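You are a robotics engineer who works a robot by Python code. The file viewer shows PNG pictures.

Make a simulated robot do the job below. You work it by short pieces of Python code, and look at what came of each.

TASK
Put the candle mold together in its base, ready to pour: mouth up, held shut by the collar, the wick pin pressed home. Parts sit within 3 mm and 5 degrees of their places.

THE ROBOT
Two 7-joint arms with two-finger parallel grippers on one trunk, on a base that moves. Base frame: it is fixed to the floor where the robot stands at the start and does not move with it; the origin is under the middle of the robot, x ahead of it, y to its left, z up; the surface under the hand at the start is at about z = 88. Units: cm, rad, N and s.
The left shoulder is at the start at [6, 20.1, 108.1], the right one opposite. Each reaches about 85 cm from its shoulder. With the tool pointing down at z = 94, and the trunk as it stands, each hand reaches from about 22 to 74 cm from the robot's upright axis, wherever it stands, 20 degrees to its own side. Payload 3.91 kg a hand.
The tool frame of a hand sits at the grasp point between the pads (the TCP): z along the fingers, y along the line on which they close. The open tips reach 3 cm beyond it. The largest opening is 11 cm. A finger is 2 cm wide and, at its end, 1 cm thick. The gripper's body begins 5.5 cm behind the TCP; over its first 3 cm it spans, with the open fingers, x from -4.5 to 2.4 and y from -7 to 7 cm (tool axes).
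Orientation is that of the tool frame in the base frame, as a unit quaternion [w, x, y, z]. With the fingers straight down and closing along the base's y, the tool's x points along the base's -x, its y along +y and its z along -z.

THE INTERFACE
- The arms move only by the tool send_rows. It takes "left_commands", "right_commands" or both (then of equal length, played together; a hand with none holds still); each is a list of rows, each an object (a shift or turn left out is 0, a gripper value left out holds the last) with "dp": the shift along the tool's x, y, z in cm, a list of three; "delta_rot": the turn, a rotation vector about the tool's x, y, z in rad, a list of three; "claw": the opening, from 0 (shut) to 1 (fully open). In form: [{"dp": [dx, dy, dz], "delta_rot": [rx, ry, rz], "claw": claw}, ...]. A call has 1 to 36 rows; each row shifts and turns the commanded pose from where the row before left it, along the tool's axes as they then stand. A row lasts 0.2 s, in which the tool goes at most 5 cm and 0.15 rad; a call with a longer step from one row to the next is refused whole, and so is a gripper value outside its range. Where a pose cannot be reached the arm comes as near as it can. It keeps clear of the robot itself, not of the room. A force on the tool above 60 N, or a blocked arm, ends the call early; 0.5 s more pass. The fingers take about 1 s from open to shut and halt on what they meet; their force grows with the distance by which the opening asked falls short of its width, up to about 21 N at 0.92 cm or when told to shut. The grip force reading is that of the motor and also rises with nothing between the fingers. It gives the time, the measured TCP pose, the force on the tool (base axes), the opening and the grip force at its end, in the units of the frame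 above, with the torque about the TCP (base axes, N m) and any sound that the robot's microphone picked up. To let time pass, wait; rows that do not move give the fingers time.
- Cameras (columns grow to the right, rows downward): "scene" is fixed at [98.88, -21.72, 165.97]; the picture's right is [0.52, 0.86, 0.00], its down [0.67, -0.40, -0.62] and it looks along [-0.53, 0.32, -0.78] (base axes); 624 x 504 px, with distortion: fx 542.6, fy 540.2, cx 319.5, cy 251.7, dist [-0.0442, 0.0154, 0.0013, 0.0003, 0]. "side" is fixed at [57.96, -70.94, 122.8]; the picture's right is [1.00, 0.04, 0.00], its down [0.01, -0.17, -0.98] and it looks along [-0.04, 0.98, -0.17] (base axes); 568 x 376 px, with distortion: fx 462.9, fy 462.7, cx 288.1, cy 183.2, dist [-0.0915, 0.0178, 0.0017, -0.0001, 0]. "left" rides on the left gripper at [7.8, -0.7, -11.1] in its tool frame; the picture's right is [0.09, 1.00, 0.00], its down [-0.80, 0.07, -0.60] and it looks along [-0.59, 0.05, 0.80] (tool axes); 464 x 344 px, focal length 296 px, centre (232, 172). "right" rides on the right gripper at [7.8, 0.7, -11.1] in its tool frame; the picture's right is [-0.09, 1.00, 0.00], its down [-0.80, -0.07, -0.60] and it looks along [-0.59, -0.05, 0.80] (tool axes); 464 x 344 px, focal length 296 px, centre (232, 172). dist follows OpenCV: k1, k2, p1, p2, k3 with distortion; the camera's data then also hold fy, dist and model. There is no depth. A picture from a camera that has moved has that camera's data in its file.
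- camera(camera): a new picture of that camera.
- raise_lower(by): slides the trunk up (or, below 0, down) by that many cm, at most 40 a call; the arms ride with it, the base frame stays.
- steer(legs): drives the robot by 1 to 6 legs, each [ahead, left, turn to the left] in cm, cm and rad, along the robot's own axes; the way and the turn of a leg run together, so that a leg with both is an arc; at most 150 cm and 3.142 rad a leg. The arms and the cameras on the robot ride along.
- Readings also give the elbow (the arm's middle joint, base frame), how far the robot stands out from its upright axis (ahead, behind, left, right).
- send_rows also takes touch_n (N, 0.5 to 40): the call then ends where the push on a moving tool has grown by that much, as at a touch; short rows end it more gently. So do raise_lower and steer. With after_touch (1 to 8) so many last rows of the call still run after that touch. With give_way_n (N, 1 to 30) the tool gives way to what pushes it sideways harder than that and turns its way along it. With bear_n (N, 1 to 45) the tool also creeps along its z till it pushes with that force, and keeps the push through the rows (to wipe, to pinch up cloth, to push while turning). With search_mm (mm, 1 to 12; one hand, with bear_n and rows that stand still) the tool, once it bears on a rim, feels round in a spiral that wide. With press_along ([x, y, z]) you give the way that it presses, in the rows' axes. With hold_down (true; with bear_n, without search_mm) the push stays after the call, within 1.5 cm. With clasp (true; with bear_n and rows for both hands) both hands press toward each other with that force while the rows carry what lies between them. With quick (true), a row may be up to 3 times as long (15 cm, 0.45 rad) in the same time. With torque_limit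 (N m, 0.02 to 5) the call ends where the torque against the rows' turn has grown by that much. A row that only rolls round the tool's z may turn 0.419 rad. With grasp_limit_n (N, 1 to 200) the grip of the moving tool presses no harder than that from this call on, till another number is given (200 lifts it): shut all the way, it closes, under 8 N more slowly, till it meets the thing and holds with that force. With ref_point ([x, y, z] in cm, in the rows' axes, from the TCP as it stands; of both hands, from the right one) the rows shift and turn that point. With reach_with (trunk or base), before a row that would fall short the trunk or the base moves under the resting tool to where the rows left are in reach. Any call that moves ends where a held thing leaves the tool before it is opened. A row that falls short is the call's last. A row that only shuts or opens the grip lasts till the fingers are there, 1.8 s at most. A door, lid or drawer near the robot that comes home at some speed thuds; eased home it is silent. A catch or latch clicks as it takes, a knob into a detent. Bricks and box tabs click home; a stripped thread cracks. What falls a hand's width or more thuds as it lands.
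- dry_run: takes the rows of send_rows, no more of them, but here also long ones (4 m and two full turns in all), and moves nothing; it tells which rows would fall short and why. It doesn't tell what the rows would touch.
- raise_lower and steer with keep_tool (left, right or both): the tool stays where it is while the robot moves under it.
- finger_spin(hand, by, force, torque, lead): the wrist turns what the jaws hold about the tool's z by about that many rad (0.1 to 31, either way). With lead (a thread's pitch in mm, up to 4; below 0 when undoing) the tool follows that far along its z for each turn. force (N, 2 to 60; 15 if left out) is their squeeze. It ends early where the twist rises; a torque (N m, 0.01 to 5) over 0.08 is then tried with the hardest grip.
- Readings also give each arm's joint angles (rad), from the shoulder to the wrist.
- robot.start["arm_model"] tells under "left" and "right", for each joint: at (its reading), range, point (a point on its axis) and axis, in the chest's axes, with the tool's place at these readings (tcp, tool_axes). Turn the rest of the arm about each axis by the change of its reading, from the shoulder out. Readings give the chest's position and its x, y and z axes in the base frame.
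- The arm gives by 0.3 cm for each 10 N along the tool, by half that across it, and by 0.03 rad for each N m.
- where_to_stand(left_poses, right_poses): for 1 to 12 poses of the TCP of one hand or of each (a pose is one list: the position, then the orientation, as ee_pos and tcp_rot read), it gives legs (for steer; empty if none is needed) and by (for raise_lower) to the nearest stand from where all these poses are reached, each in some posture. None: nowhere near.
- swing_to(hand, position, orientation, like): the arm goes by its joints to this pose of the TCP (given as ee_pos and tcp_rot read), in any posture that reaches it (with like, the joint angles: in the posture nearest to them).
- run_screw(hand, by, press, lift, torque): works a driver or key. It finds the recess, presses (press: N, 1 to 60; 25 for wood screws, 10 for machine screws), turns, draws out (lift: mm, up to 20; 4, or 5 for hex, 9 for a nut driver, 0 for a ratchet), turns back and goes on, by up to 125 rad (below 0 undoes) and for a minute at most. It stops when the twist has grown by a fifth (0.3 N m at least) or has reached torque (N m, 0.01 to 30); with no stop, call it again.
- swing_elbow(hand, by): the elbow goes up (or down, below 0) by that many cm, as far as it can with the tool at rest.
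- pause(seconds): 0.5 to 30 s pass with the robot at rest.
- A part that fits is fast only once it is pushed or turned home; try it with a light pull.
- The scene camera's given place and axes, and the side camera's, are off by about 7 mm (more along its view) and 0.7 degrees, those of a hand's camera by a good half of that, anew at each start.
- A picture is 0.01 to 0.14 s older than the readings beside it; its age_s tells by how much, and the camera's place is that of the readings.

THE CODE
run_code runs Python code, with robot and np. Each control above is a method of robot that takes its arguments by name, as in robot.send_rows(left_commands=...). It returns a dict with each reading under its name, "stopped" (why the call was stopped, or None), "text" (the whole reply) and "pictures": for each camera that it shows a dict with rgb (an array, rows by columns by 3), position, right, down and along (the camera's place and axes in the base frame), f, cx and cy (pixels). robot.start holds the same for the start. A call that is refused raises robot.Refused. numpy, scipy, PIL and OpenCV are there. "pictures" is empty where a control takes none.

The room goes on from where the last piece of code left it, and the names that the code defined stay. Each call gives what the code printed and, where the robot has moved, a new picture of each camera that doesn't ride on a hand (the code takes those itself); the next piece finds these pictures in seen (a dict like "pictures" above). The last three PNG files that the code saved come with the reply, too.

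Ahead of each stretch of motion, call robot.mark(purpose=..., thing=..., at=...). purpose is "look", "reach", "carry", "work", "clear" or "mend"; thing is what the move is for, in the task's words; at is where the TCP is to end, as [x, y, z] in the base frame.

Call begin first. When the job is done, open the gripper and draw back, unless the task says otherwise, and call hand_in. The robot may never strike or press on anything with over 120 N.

Request:
begin()

```text
The code runs in /workdir/runs/start0.
time: 0.0
left_ee_pos: [41.52, 16.29, 121.45]
left_tcp_rot: [-0.001, 0.0, 1.0, 0.0]
left_wrist_force: [-0.5, 1.2, 0.1]
left_wrist_torque: [0.03, 0.02, 0.01]
left_grip_width: 10.98
left_finger_force: 0.1
left_joint angles: [-0.387, 0.22, 0.024, 1.429, -0.326, 1.635, 0.415]
left_elbow: [12.8, 28.62, 140.17]
right_ee_pos: [42.95, -11.36, 124.16]
right_tcp_rot: [0.0, 0.0, 1.0, -0.001]
right_wrist_force: [1.8, 0.4, 0.4]
right_wrist_torque: [-0.01, 0.04, -0.02]
right_grip_width: 10.99
right_finger_force: 0.0
right_joint angles: [-0.866, 0.368, -0.515, 1.248, -0.148, 1.696, 0.36]
right_elbow: [13.86, -22.32, 140.79]
trunk travel left (down, up): [-52.5, 6.5]
robot x, y, heading: [-0.34, -0.17, -0.003]
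stands out: [47.9, 28.7, 36.2, 29.9]
chest position: [0.21, 0.05, 108.11]
chest axes: [[1.0, 0.0, -0.0015], [0.0, 1.0, -0.0002], [0.0015, 0.0002, 1.0]]
at 0 s; pictures: scene, side
```

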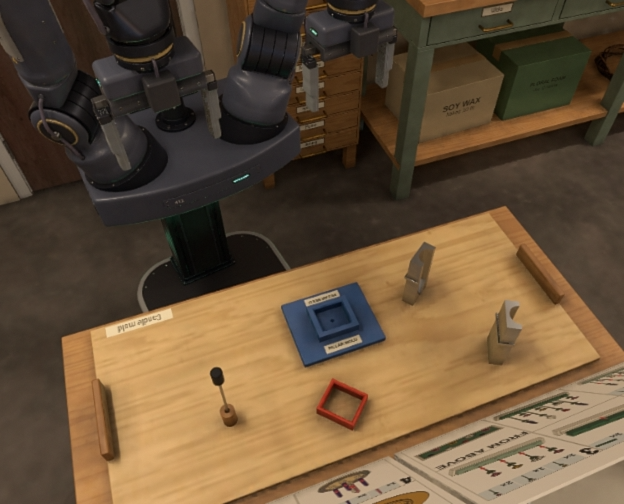

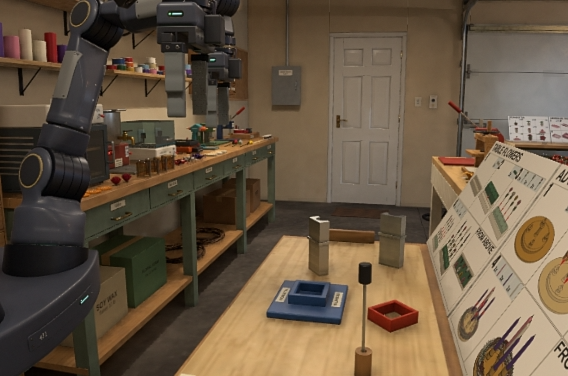

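```python
import numpy as np, cv2
from PIL import Image
print(robot.start.keys())
print(robot.start['arm_model'])
P={}
for c in ['scene','side','left','right']:
    r=robot.camera(camera=c)
    P[c]=r['pictures'][c]
    print(c,{k:v for k,v in P[c].items() if k!='rgb'})
def crop(p,box,s,name):
    im=Image.fromarray(p['rgb']).crop(box)
    im=im.resize((im.width*s,im.height*s),Image.LANCZOS); im.save(name)
crop(P['scene'],(190,220,560,450),4,'a.png')
crop(P['side'],(250,190,450,376),6,'b.png')
Image.fromarray(np.hstack([P['left']['rgb'],P['right']['rgb']])).resize((464*4,344*2),Image.LANCZOS).save('c.png')
```

```text
dict_keys(['stopped', 'text', 'time', 'left_ee_pos', 'left_tcp_rot', 'left_wrist_force', 'left_wrist_torque', 'left_grip_width', 'left_finger_force', 'left_joint angles', 'left_elbow', 'right_ee_pos', 'right_tcp_rot', 'right_wrist_force', 'right_wrist_torque', 'right_grip_width', 'right_finger_force', 'right_joint angles', 'right_elbow', 'trunk travel left (down, up)', 'robot x, y, heading', 'stands out', 'chest position', 'chest axes', 'pictures', 'arm_model'])
{'left': {'at': [-0.38816, 0.21939, 0.02513, 1.4289, -0.32568, 1.63485, 0.41521], 'range': [[-2.25147, 2.25147], [-1.46608, 2.05949], [-2.56563, 2.56563], [0.03491, 2.6529], [-2.86234, 2.86234], [-2.00713, 2.00713], [-3.00197, 3.00197]], 'point': [[5.86, 14.6, -15.08], [5.83, 20.12, 0.04], [7.86, 22.72, 9.62], [12.6, 28.81, 31.99], [21.71, 24.79, 32.65], [41.08, 16.25, 34.05], [41.1, 16.25, 27.05]], 'axis': [[-0.0014, 0.3427, 0.9395], [0.379, 0.8695, -0.3166], [-0.2, -0.2571, -0.9455], [0.4016, 0.8587, -0.3184], [-0.913, 0.4026, -0.0659], [0.4034, 0.915, 0.0009], [-0.0021, -0.0001, 1.0]], 'slides': [False, False, False, False, False, False, False], 'tcp': [41.13, 16.25, 13.55], 'tool_axes': [[-1.0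, 0.0, -0.0021], [0.0, 1.0, 0.0001], [0.0021, 0.0001, -1.0]]}, 'right': {'at': [-0.86499, 0.36914, -0.5147, 1.24774, -0.14835, 1.69594, 0.35884], 'range': [[-2.25147, 2.25147], [-1.46608, 2.05949], [-2.56563, 2.56563], [0.03491, 2.6529], [-2.86234, 2.86234], [-2.00713, 2.00713], [-3.00197, 3.00197]], 'point': [[5.86, -14.64, -15.09], [5.83, -20.16, 0.03], [8.19, -20.79, 9.87], [13.69, -22.26, 32.83], [22.97, -18.78, 34.1], [42.67, -11.39, 36.79], [42.69, -11.39, 29.79]], 'axis': [[0.0014, 0.3431, -0.9393], [-0.7614, 0.6093, 0.2214], [0.2326, -0.0621, 0.9706], [-0.3649, 0.9195, 0.1462], [0.9287, 0.3484, 0.1269], [-0.3512, 0.9363, -0.0004], [0.002, 0.0003, -1.0]], 'slides': [False, False, False, False, False, False, False], 'tcp': [42.71, -11.38, 16.29], 'tool_axes': [[-1.0, 0.0001, -0.002], [0.0001, 1.0, 0.0003], [0.002, 0.0003, -1.0]]}}
scene {'position': array([ 98.88, -21.72, 165.97]), 'right': array([0.5177, 0.8556, 0.    ]), 'down': array([ 0.6682, -0.4043, -0.6246]), 'along': array([-0.5344,  0.3233, -0.781 ]), 'f': 542.6, 'cx': 319.5, 'cy': 251.7, 'fy': 540.2, 'dist': array([-0.0442,  0.0154,  0.0013,  0.0003,  0.    ]), 'model': 'radial', 'age_s': 0.041}
side {'position': array([ 57.96, -70.94, 122.8 ]), 'right': array([0.9992, 0.0391, 0.    ]), 'down': array([ 0.0068, -0.1745, -0.9846]), 'along': array([-0.0385,  0.9839, -0.1747]), 'f': 462.9, 'cx': 288.1, 'cy': 183.2, 'fy': 462.7, 'dist': array([-0.0915,  0.0178,  0.0017, -0.0001,  0.    ]), 'model': 'radial', 'age_s': 0.022}
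left {'position': array([ 33.58,  15.71, 132.46]), 'right': array([-8.820e-02,  9.961e-01, -3.000e-04]), 'down': array([0.8021, 0.0712, 0.593 ]), 'along': array([ 0.5907,  0.052 , -0.8052]), 'f': 295.9, 'cx': 232.0, 'cy': 172.0, 'age_s': 0.03}
right {'position': array([ 35.32, -10.64, 135.46]), 'right': array([8.91e-02, 9.96e-01, 8.00e-04]), 'down': array([ 0.8018, -0.0723,  0.5933]), 'along': array([ 0.5909, -0.0522, -0.805 ]), 'f': 295.9, 'cx': 232.0, 'cy': 172.0, 'age_s': 0.04}
at 0 s; pictures: a.png, b.png, c.png
```

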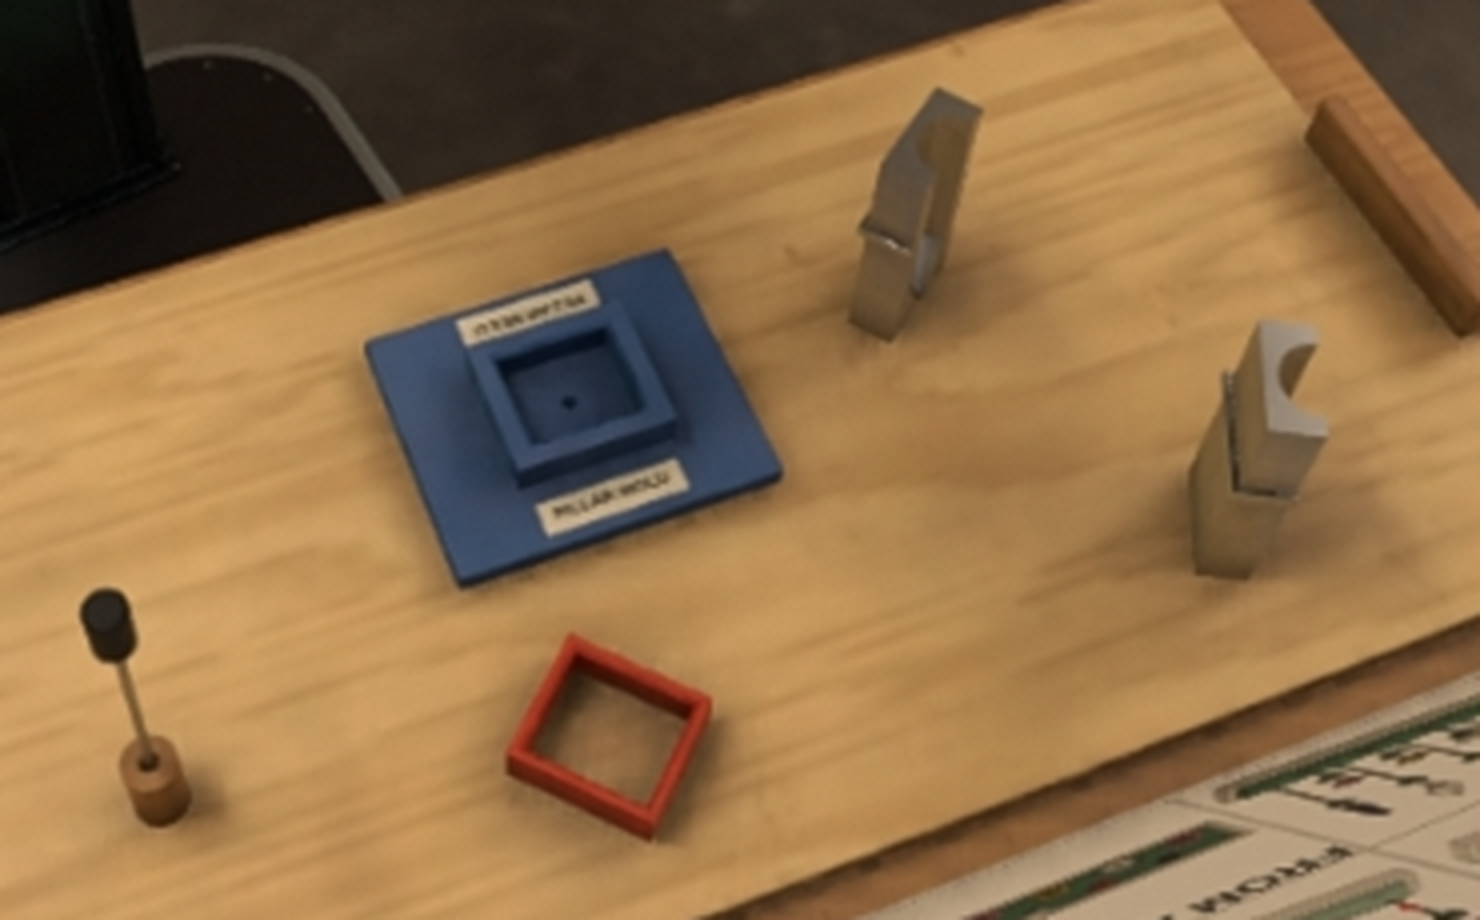

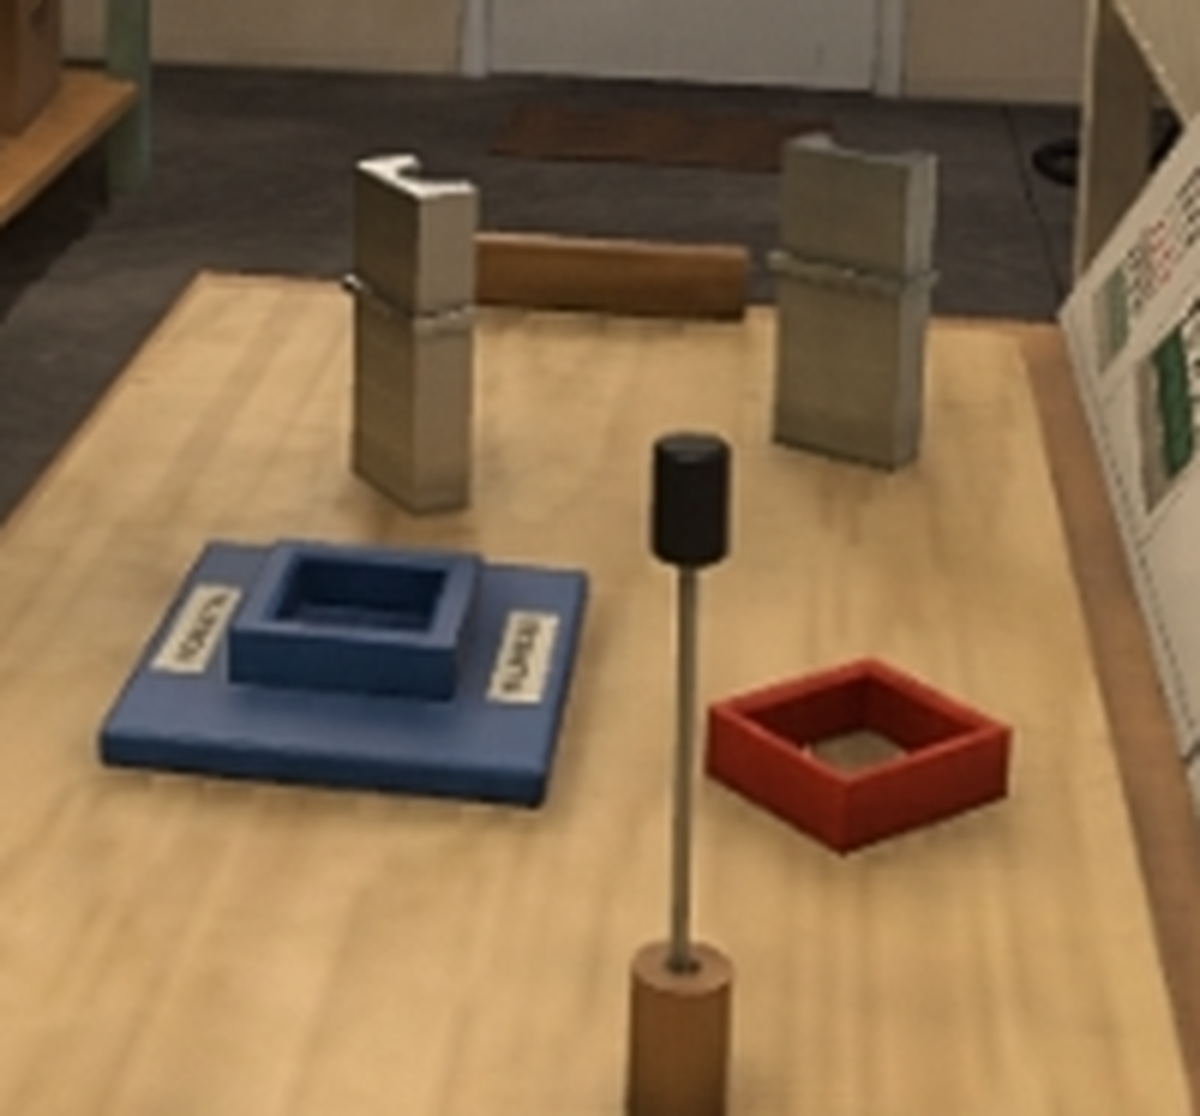

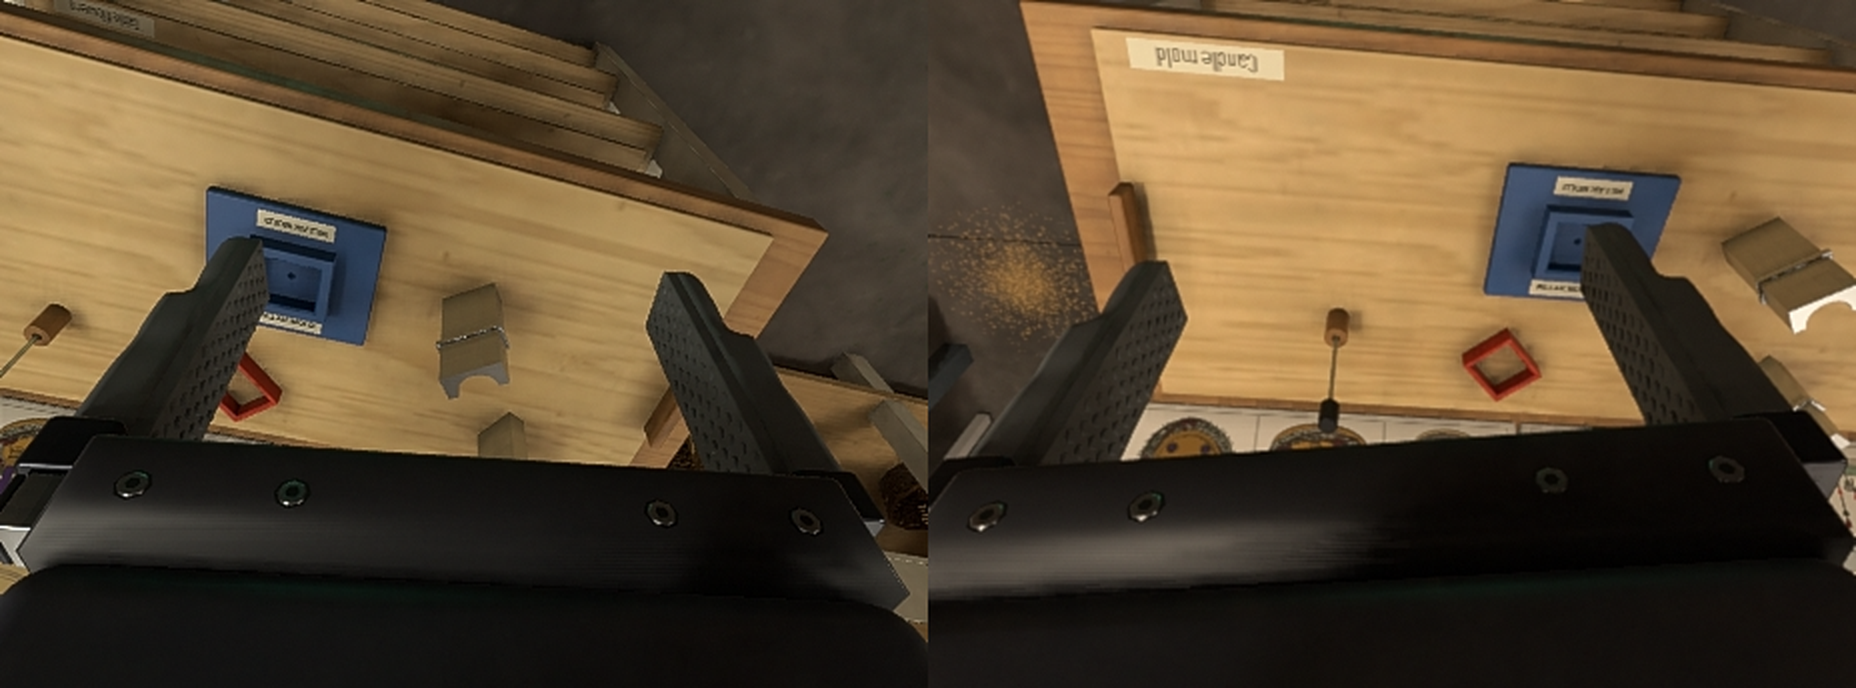

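```python
from PIL import ImageDraw
from scipy.spatial.transform import Rotation as Rot
from scipy.optimize import least_squares
def KD(p):
    K=np.array([[p['f'],0,p['cx']],[0,p.get('fy',p['f']),p['cy']],[0,0,1.]])
    D=np.array(p.get('dist',np.zeros(5)),float); return K,D
def Rc(p):
    M=np.array([p['right'],p['down'],p['along']],float)
    u,s,vt=np.linalg.svd(M); return u@vt
def ray(p,uv):
    K,D=KD(p)
    n=cv2.undistortPoints(np.array([[uv]],float),K,D)[0,0]
    d=Rc(p).T@np.array([n[0],n[1],1.]); return np.array(p['position'],float),d/np.linalg.norm(d)
def proj(p,X):
    X=np.atleast_2d(np.array(X,float)); K,D=KD(p)
    Y=(X-p['position'])@Rc(p).T
    return cv2.projectPoints(Y,np.zeros(3),np.zeros(3),K,D)[0][:,0]
def onz(p,uv,z):
    o,d=ray(p,uv); return o+d*(z-o[2])/d[2]
def tri(obs):
    A=np.zeros((3,3));b=np.zeros(3)
    for p,uv in obs:
        o,d=ray(p,uv);M=np.eye(3)-np.outer(d,d);A+=M;b+=M@o
    X=np.linalg.solve(A,b)
    return X,[np.round(proj(p,X)[0]-uv,1) for p,uv in obs]
def zoom(p,box,s,name=None,step=10,lines=None,gain=1.0,gamma=1.0,pts=None):
    x0,y0,x1,y1=box
    a=p['rgb'].astype(float)/255
    a=(np.clip(a*gain,0,1)**gamma*255).astype(np.uint8)
    im=Image.fromarray(a).crop(box).resize(((x1-x0)*s,(y1-y0)*s),Image.BICUBIC)
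    d=ImageDraw.Draw(im)
    T=lambda u,v:((u-x0+.5)*s,(v-y0+.5)*s)
    for u in range((x0//step+1)*step,x1,step):
        X=T(u,0)[0]; d.line([(X,0),(X,8)],fill=(0,255,255)); d.text((X+2,8),str(u),fill=(0,255,255))
        for v in range((y0//step+1)*step,y1,step):
            Y=T(u,v)[1]; d.point([(X,Y),(X+1,Y),(X,Y+1),(X-1,Y),(X,Y-1)],fill=(0,255,255))
    for v in range((y0//step+1)*step,y1,step):
        Y=T(0,v)[1]; d.line([(0,Y),(8,Y)],fill=(0,255,255)); d.text((10,Y-5),str(v),fill=(0,255,255))
    if lines:
        for L in lines:
            q=proj(p,L); d.line([T(*x) for x in q],fill=(0,255,0),width=1)
    if pts is not None:
        for x in proj(p,pts):
            X,Y=T(*x); d.ellipse([X-2,Y-2,X+2,Y+2],fill=(255,0,255))
    if name: im.save(name)
    return im
def hcat(ims,name):
    W=sum(i.width for i in ims);H=max(i.height for i in ims)
    o=Image.new('RGB',(W,H));x=0
    for i in ims:o.paste(i,(x,0));x+=i.width
    o.save(name)
P0=dict(P)
hcat([zoom(P['scene'],(390,232,450,312),12),zoom(P['scene'],(475,292,535,372),12)],'a.png')
hcat([zoom(P['side'],(298,205,340,285),12),zoom(P['side'],(370,205,415,285),12)],'b.png')
hcat([zoom(P['left'],(210,132,275,232),10),zoom(P['right'],(390,100,464,220),9)],'c.png')
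```

```text
at 0 s; pictures: a.png, b.png, c.png
```

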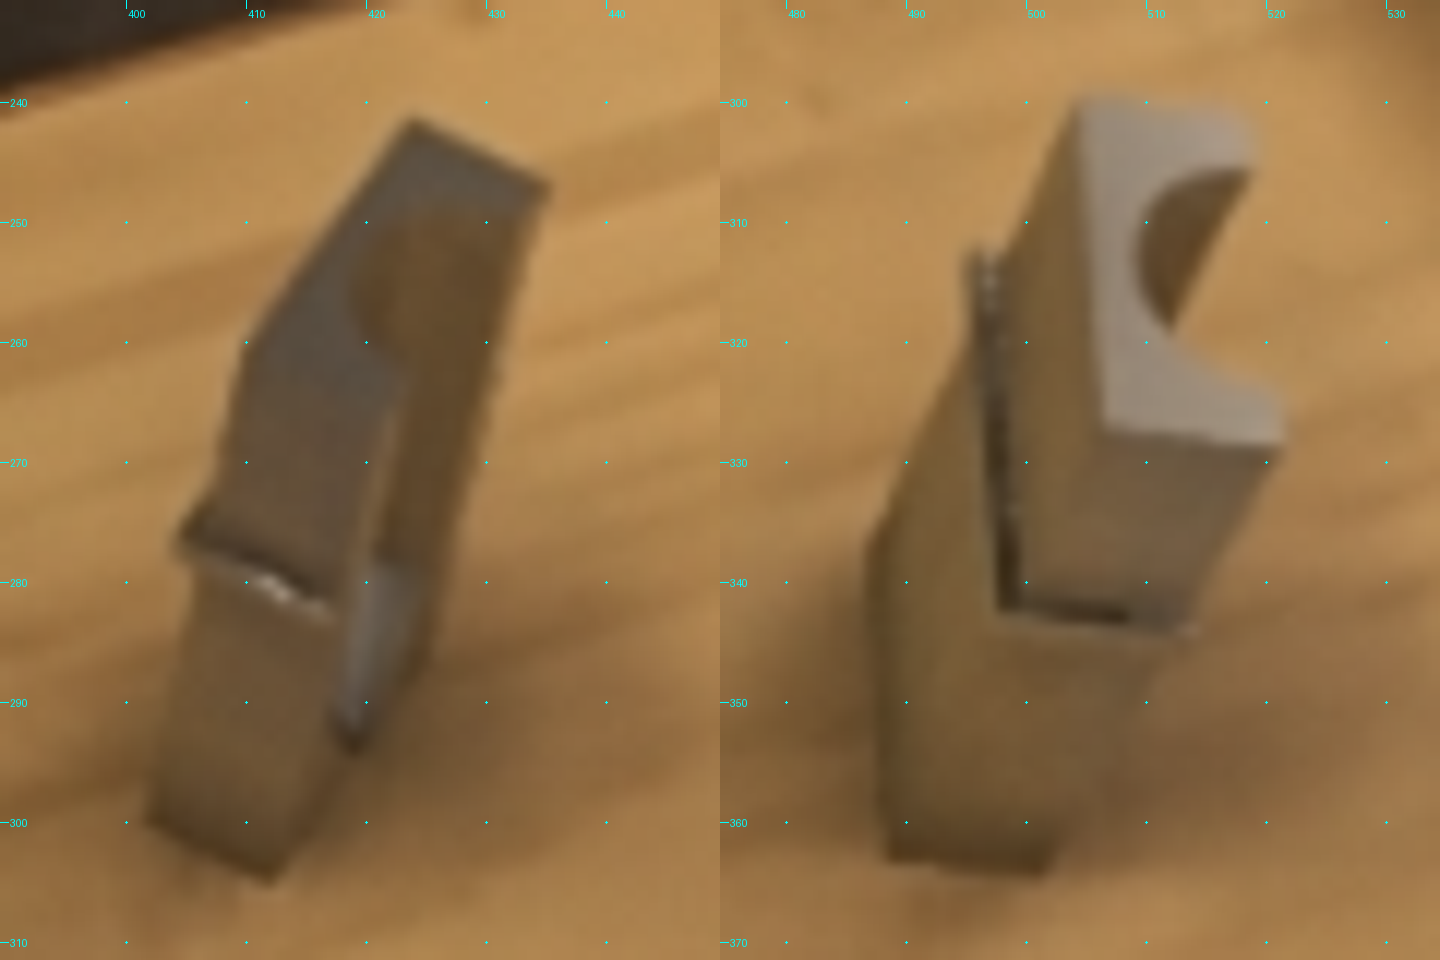

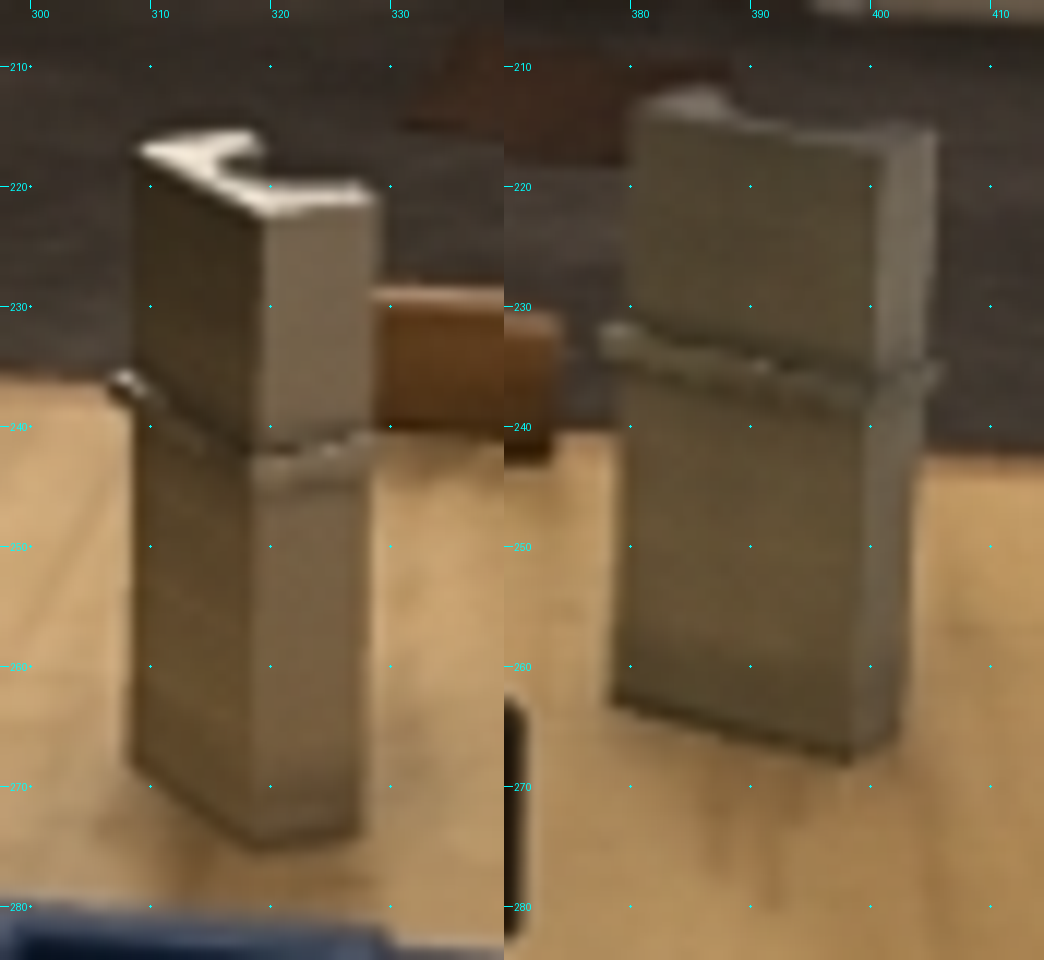

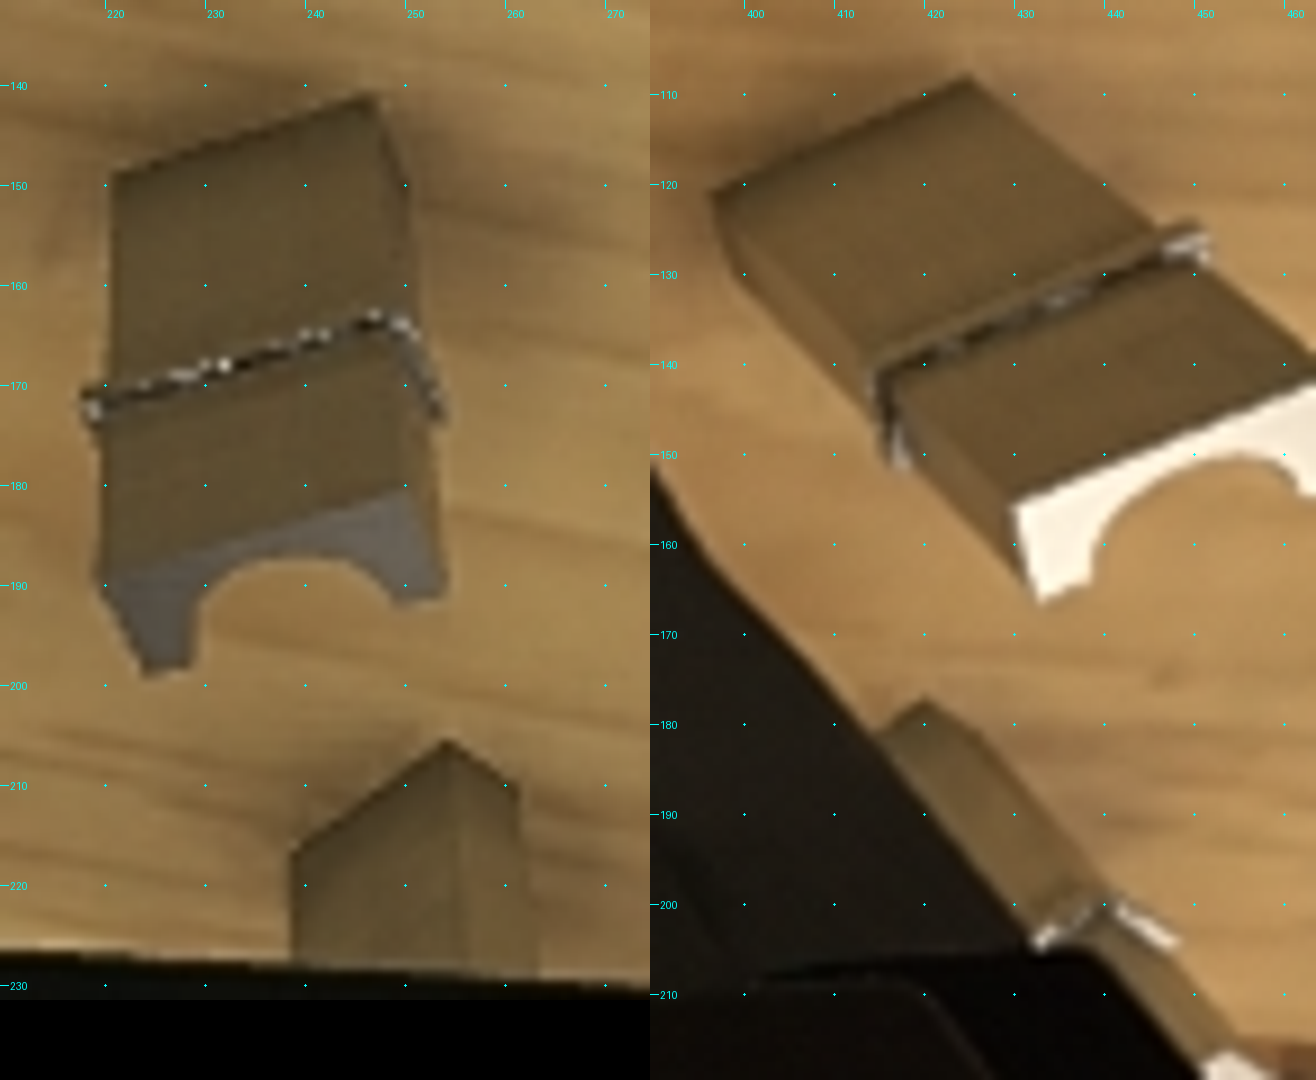

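```python
zoom(P['scene'],(275,275,392,372),11,'a.png')
zoom(P['side'],(260,255,425,376),9,'b.png')
hcat([zoom(P['left'],(98,86,200,215),8),zoom(P['right'],(260,75,385,205),8)],'c.png')
```

```text
at 0 s; pictures: a.png, b.png, c.png
```

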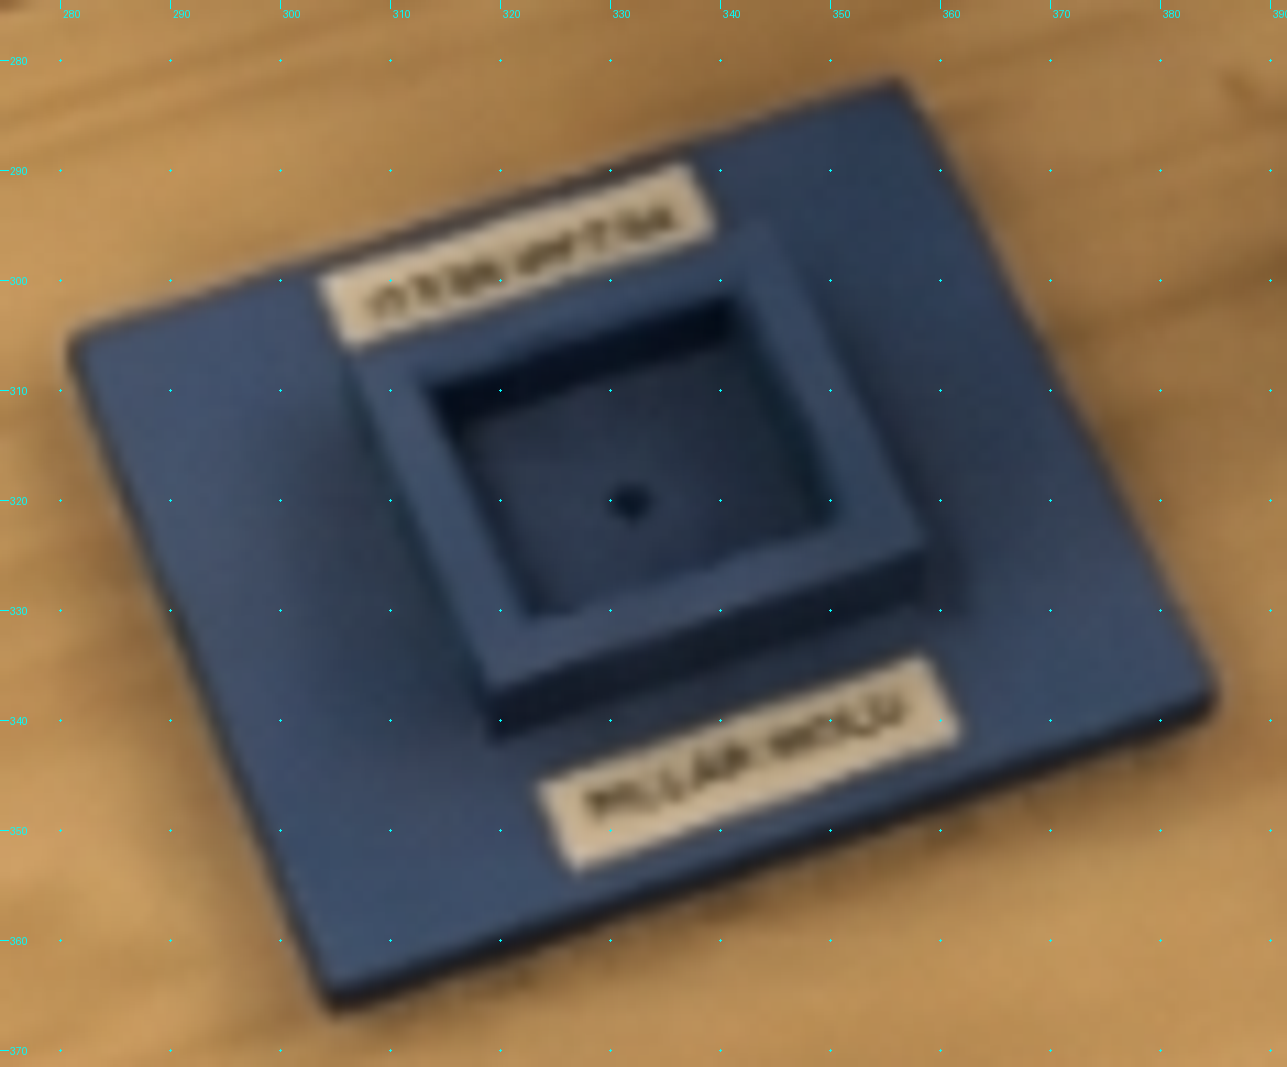

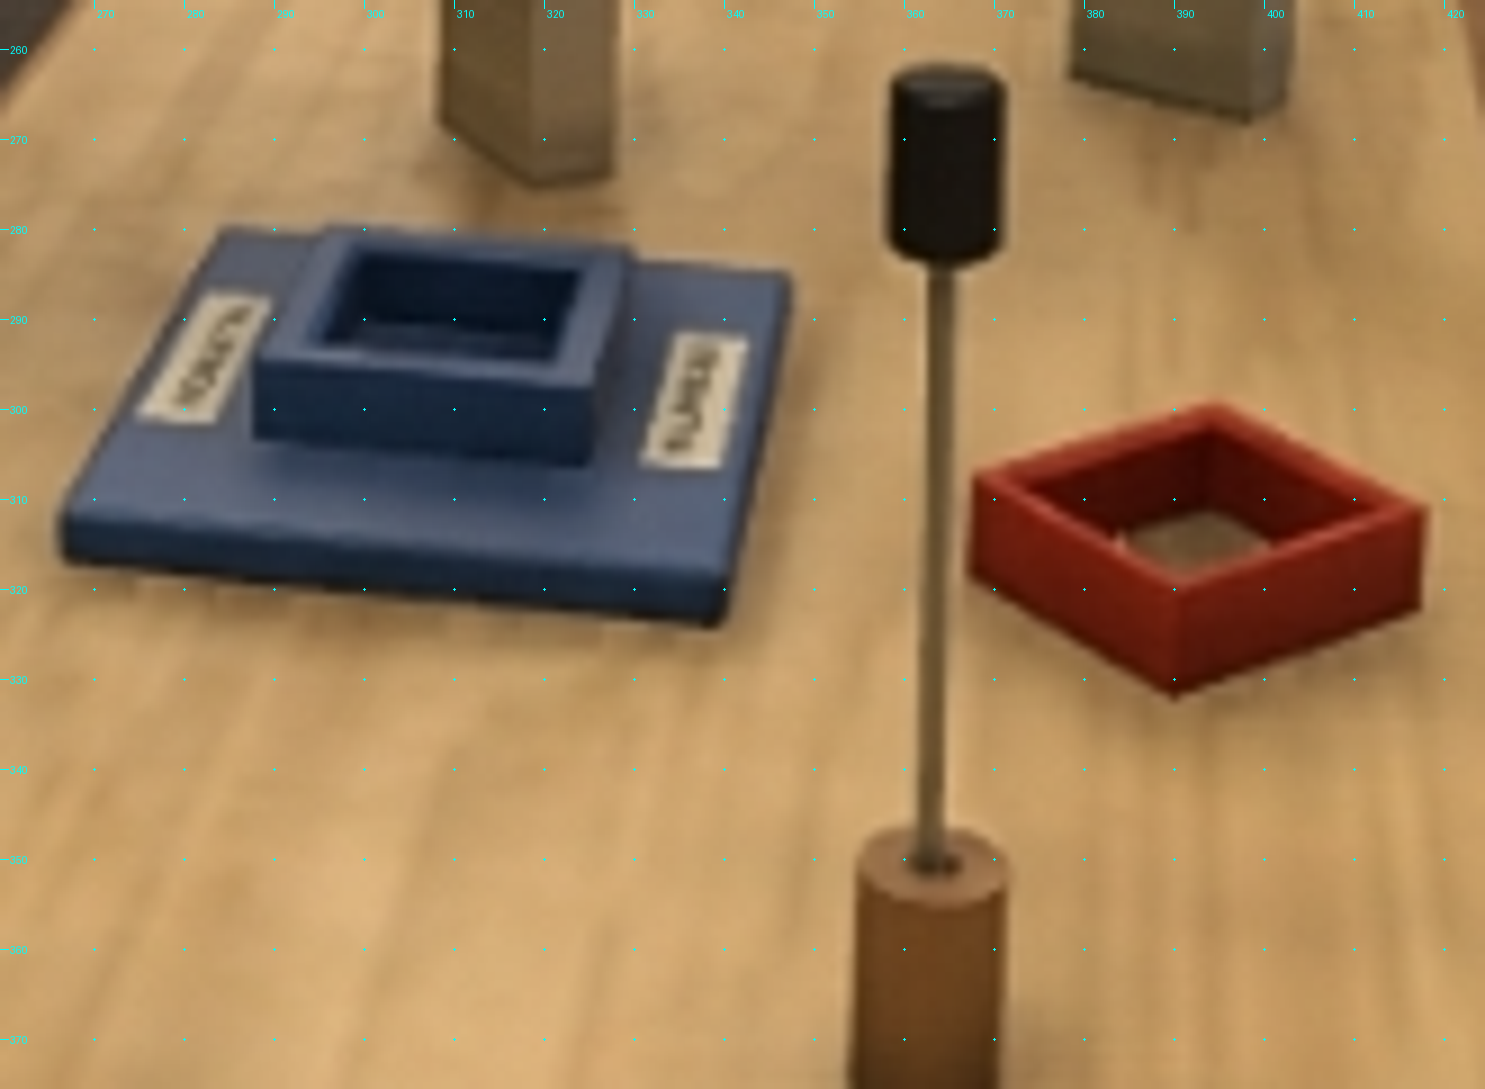

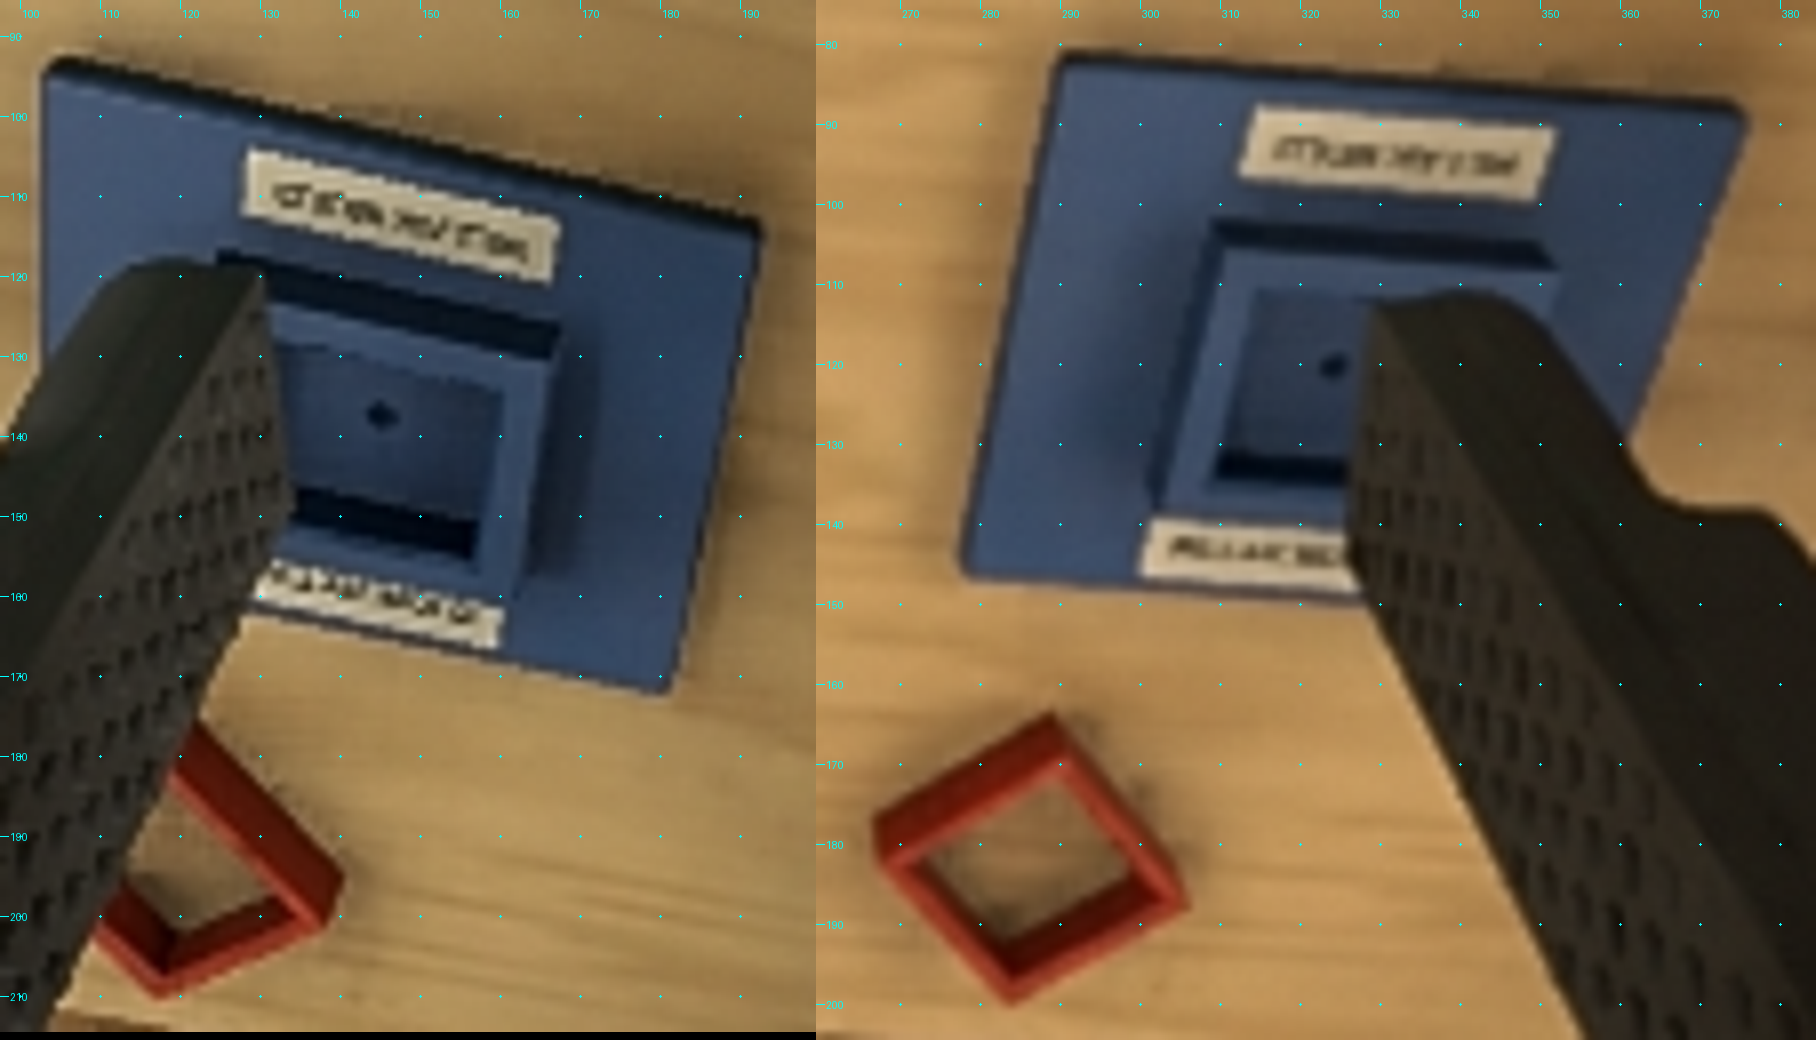

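```python
hcat([zoom(P['scene'],(308,372,376,436),11),zoom(P['scene'],(200,360,245,432),11)],'a.png')
hcat([zoom(P['right'],(185,148,225,222),12),zoom(P['left'],(0,145,42,195),12)],'b.png')
zoom(P['scene'],(40,190,624,504),3,'c.png',step=50)
```

```text
at 0 s; pictures: a.png, b.png, c.png
```

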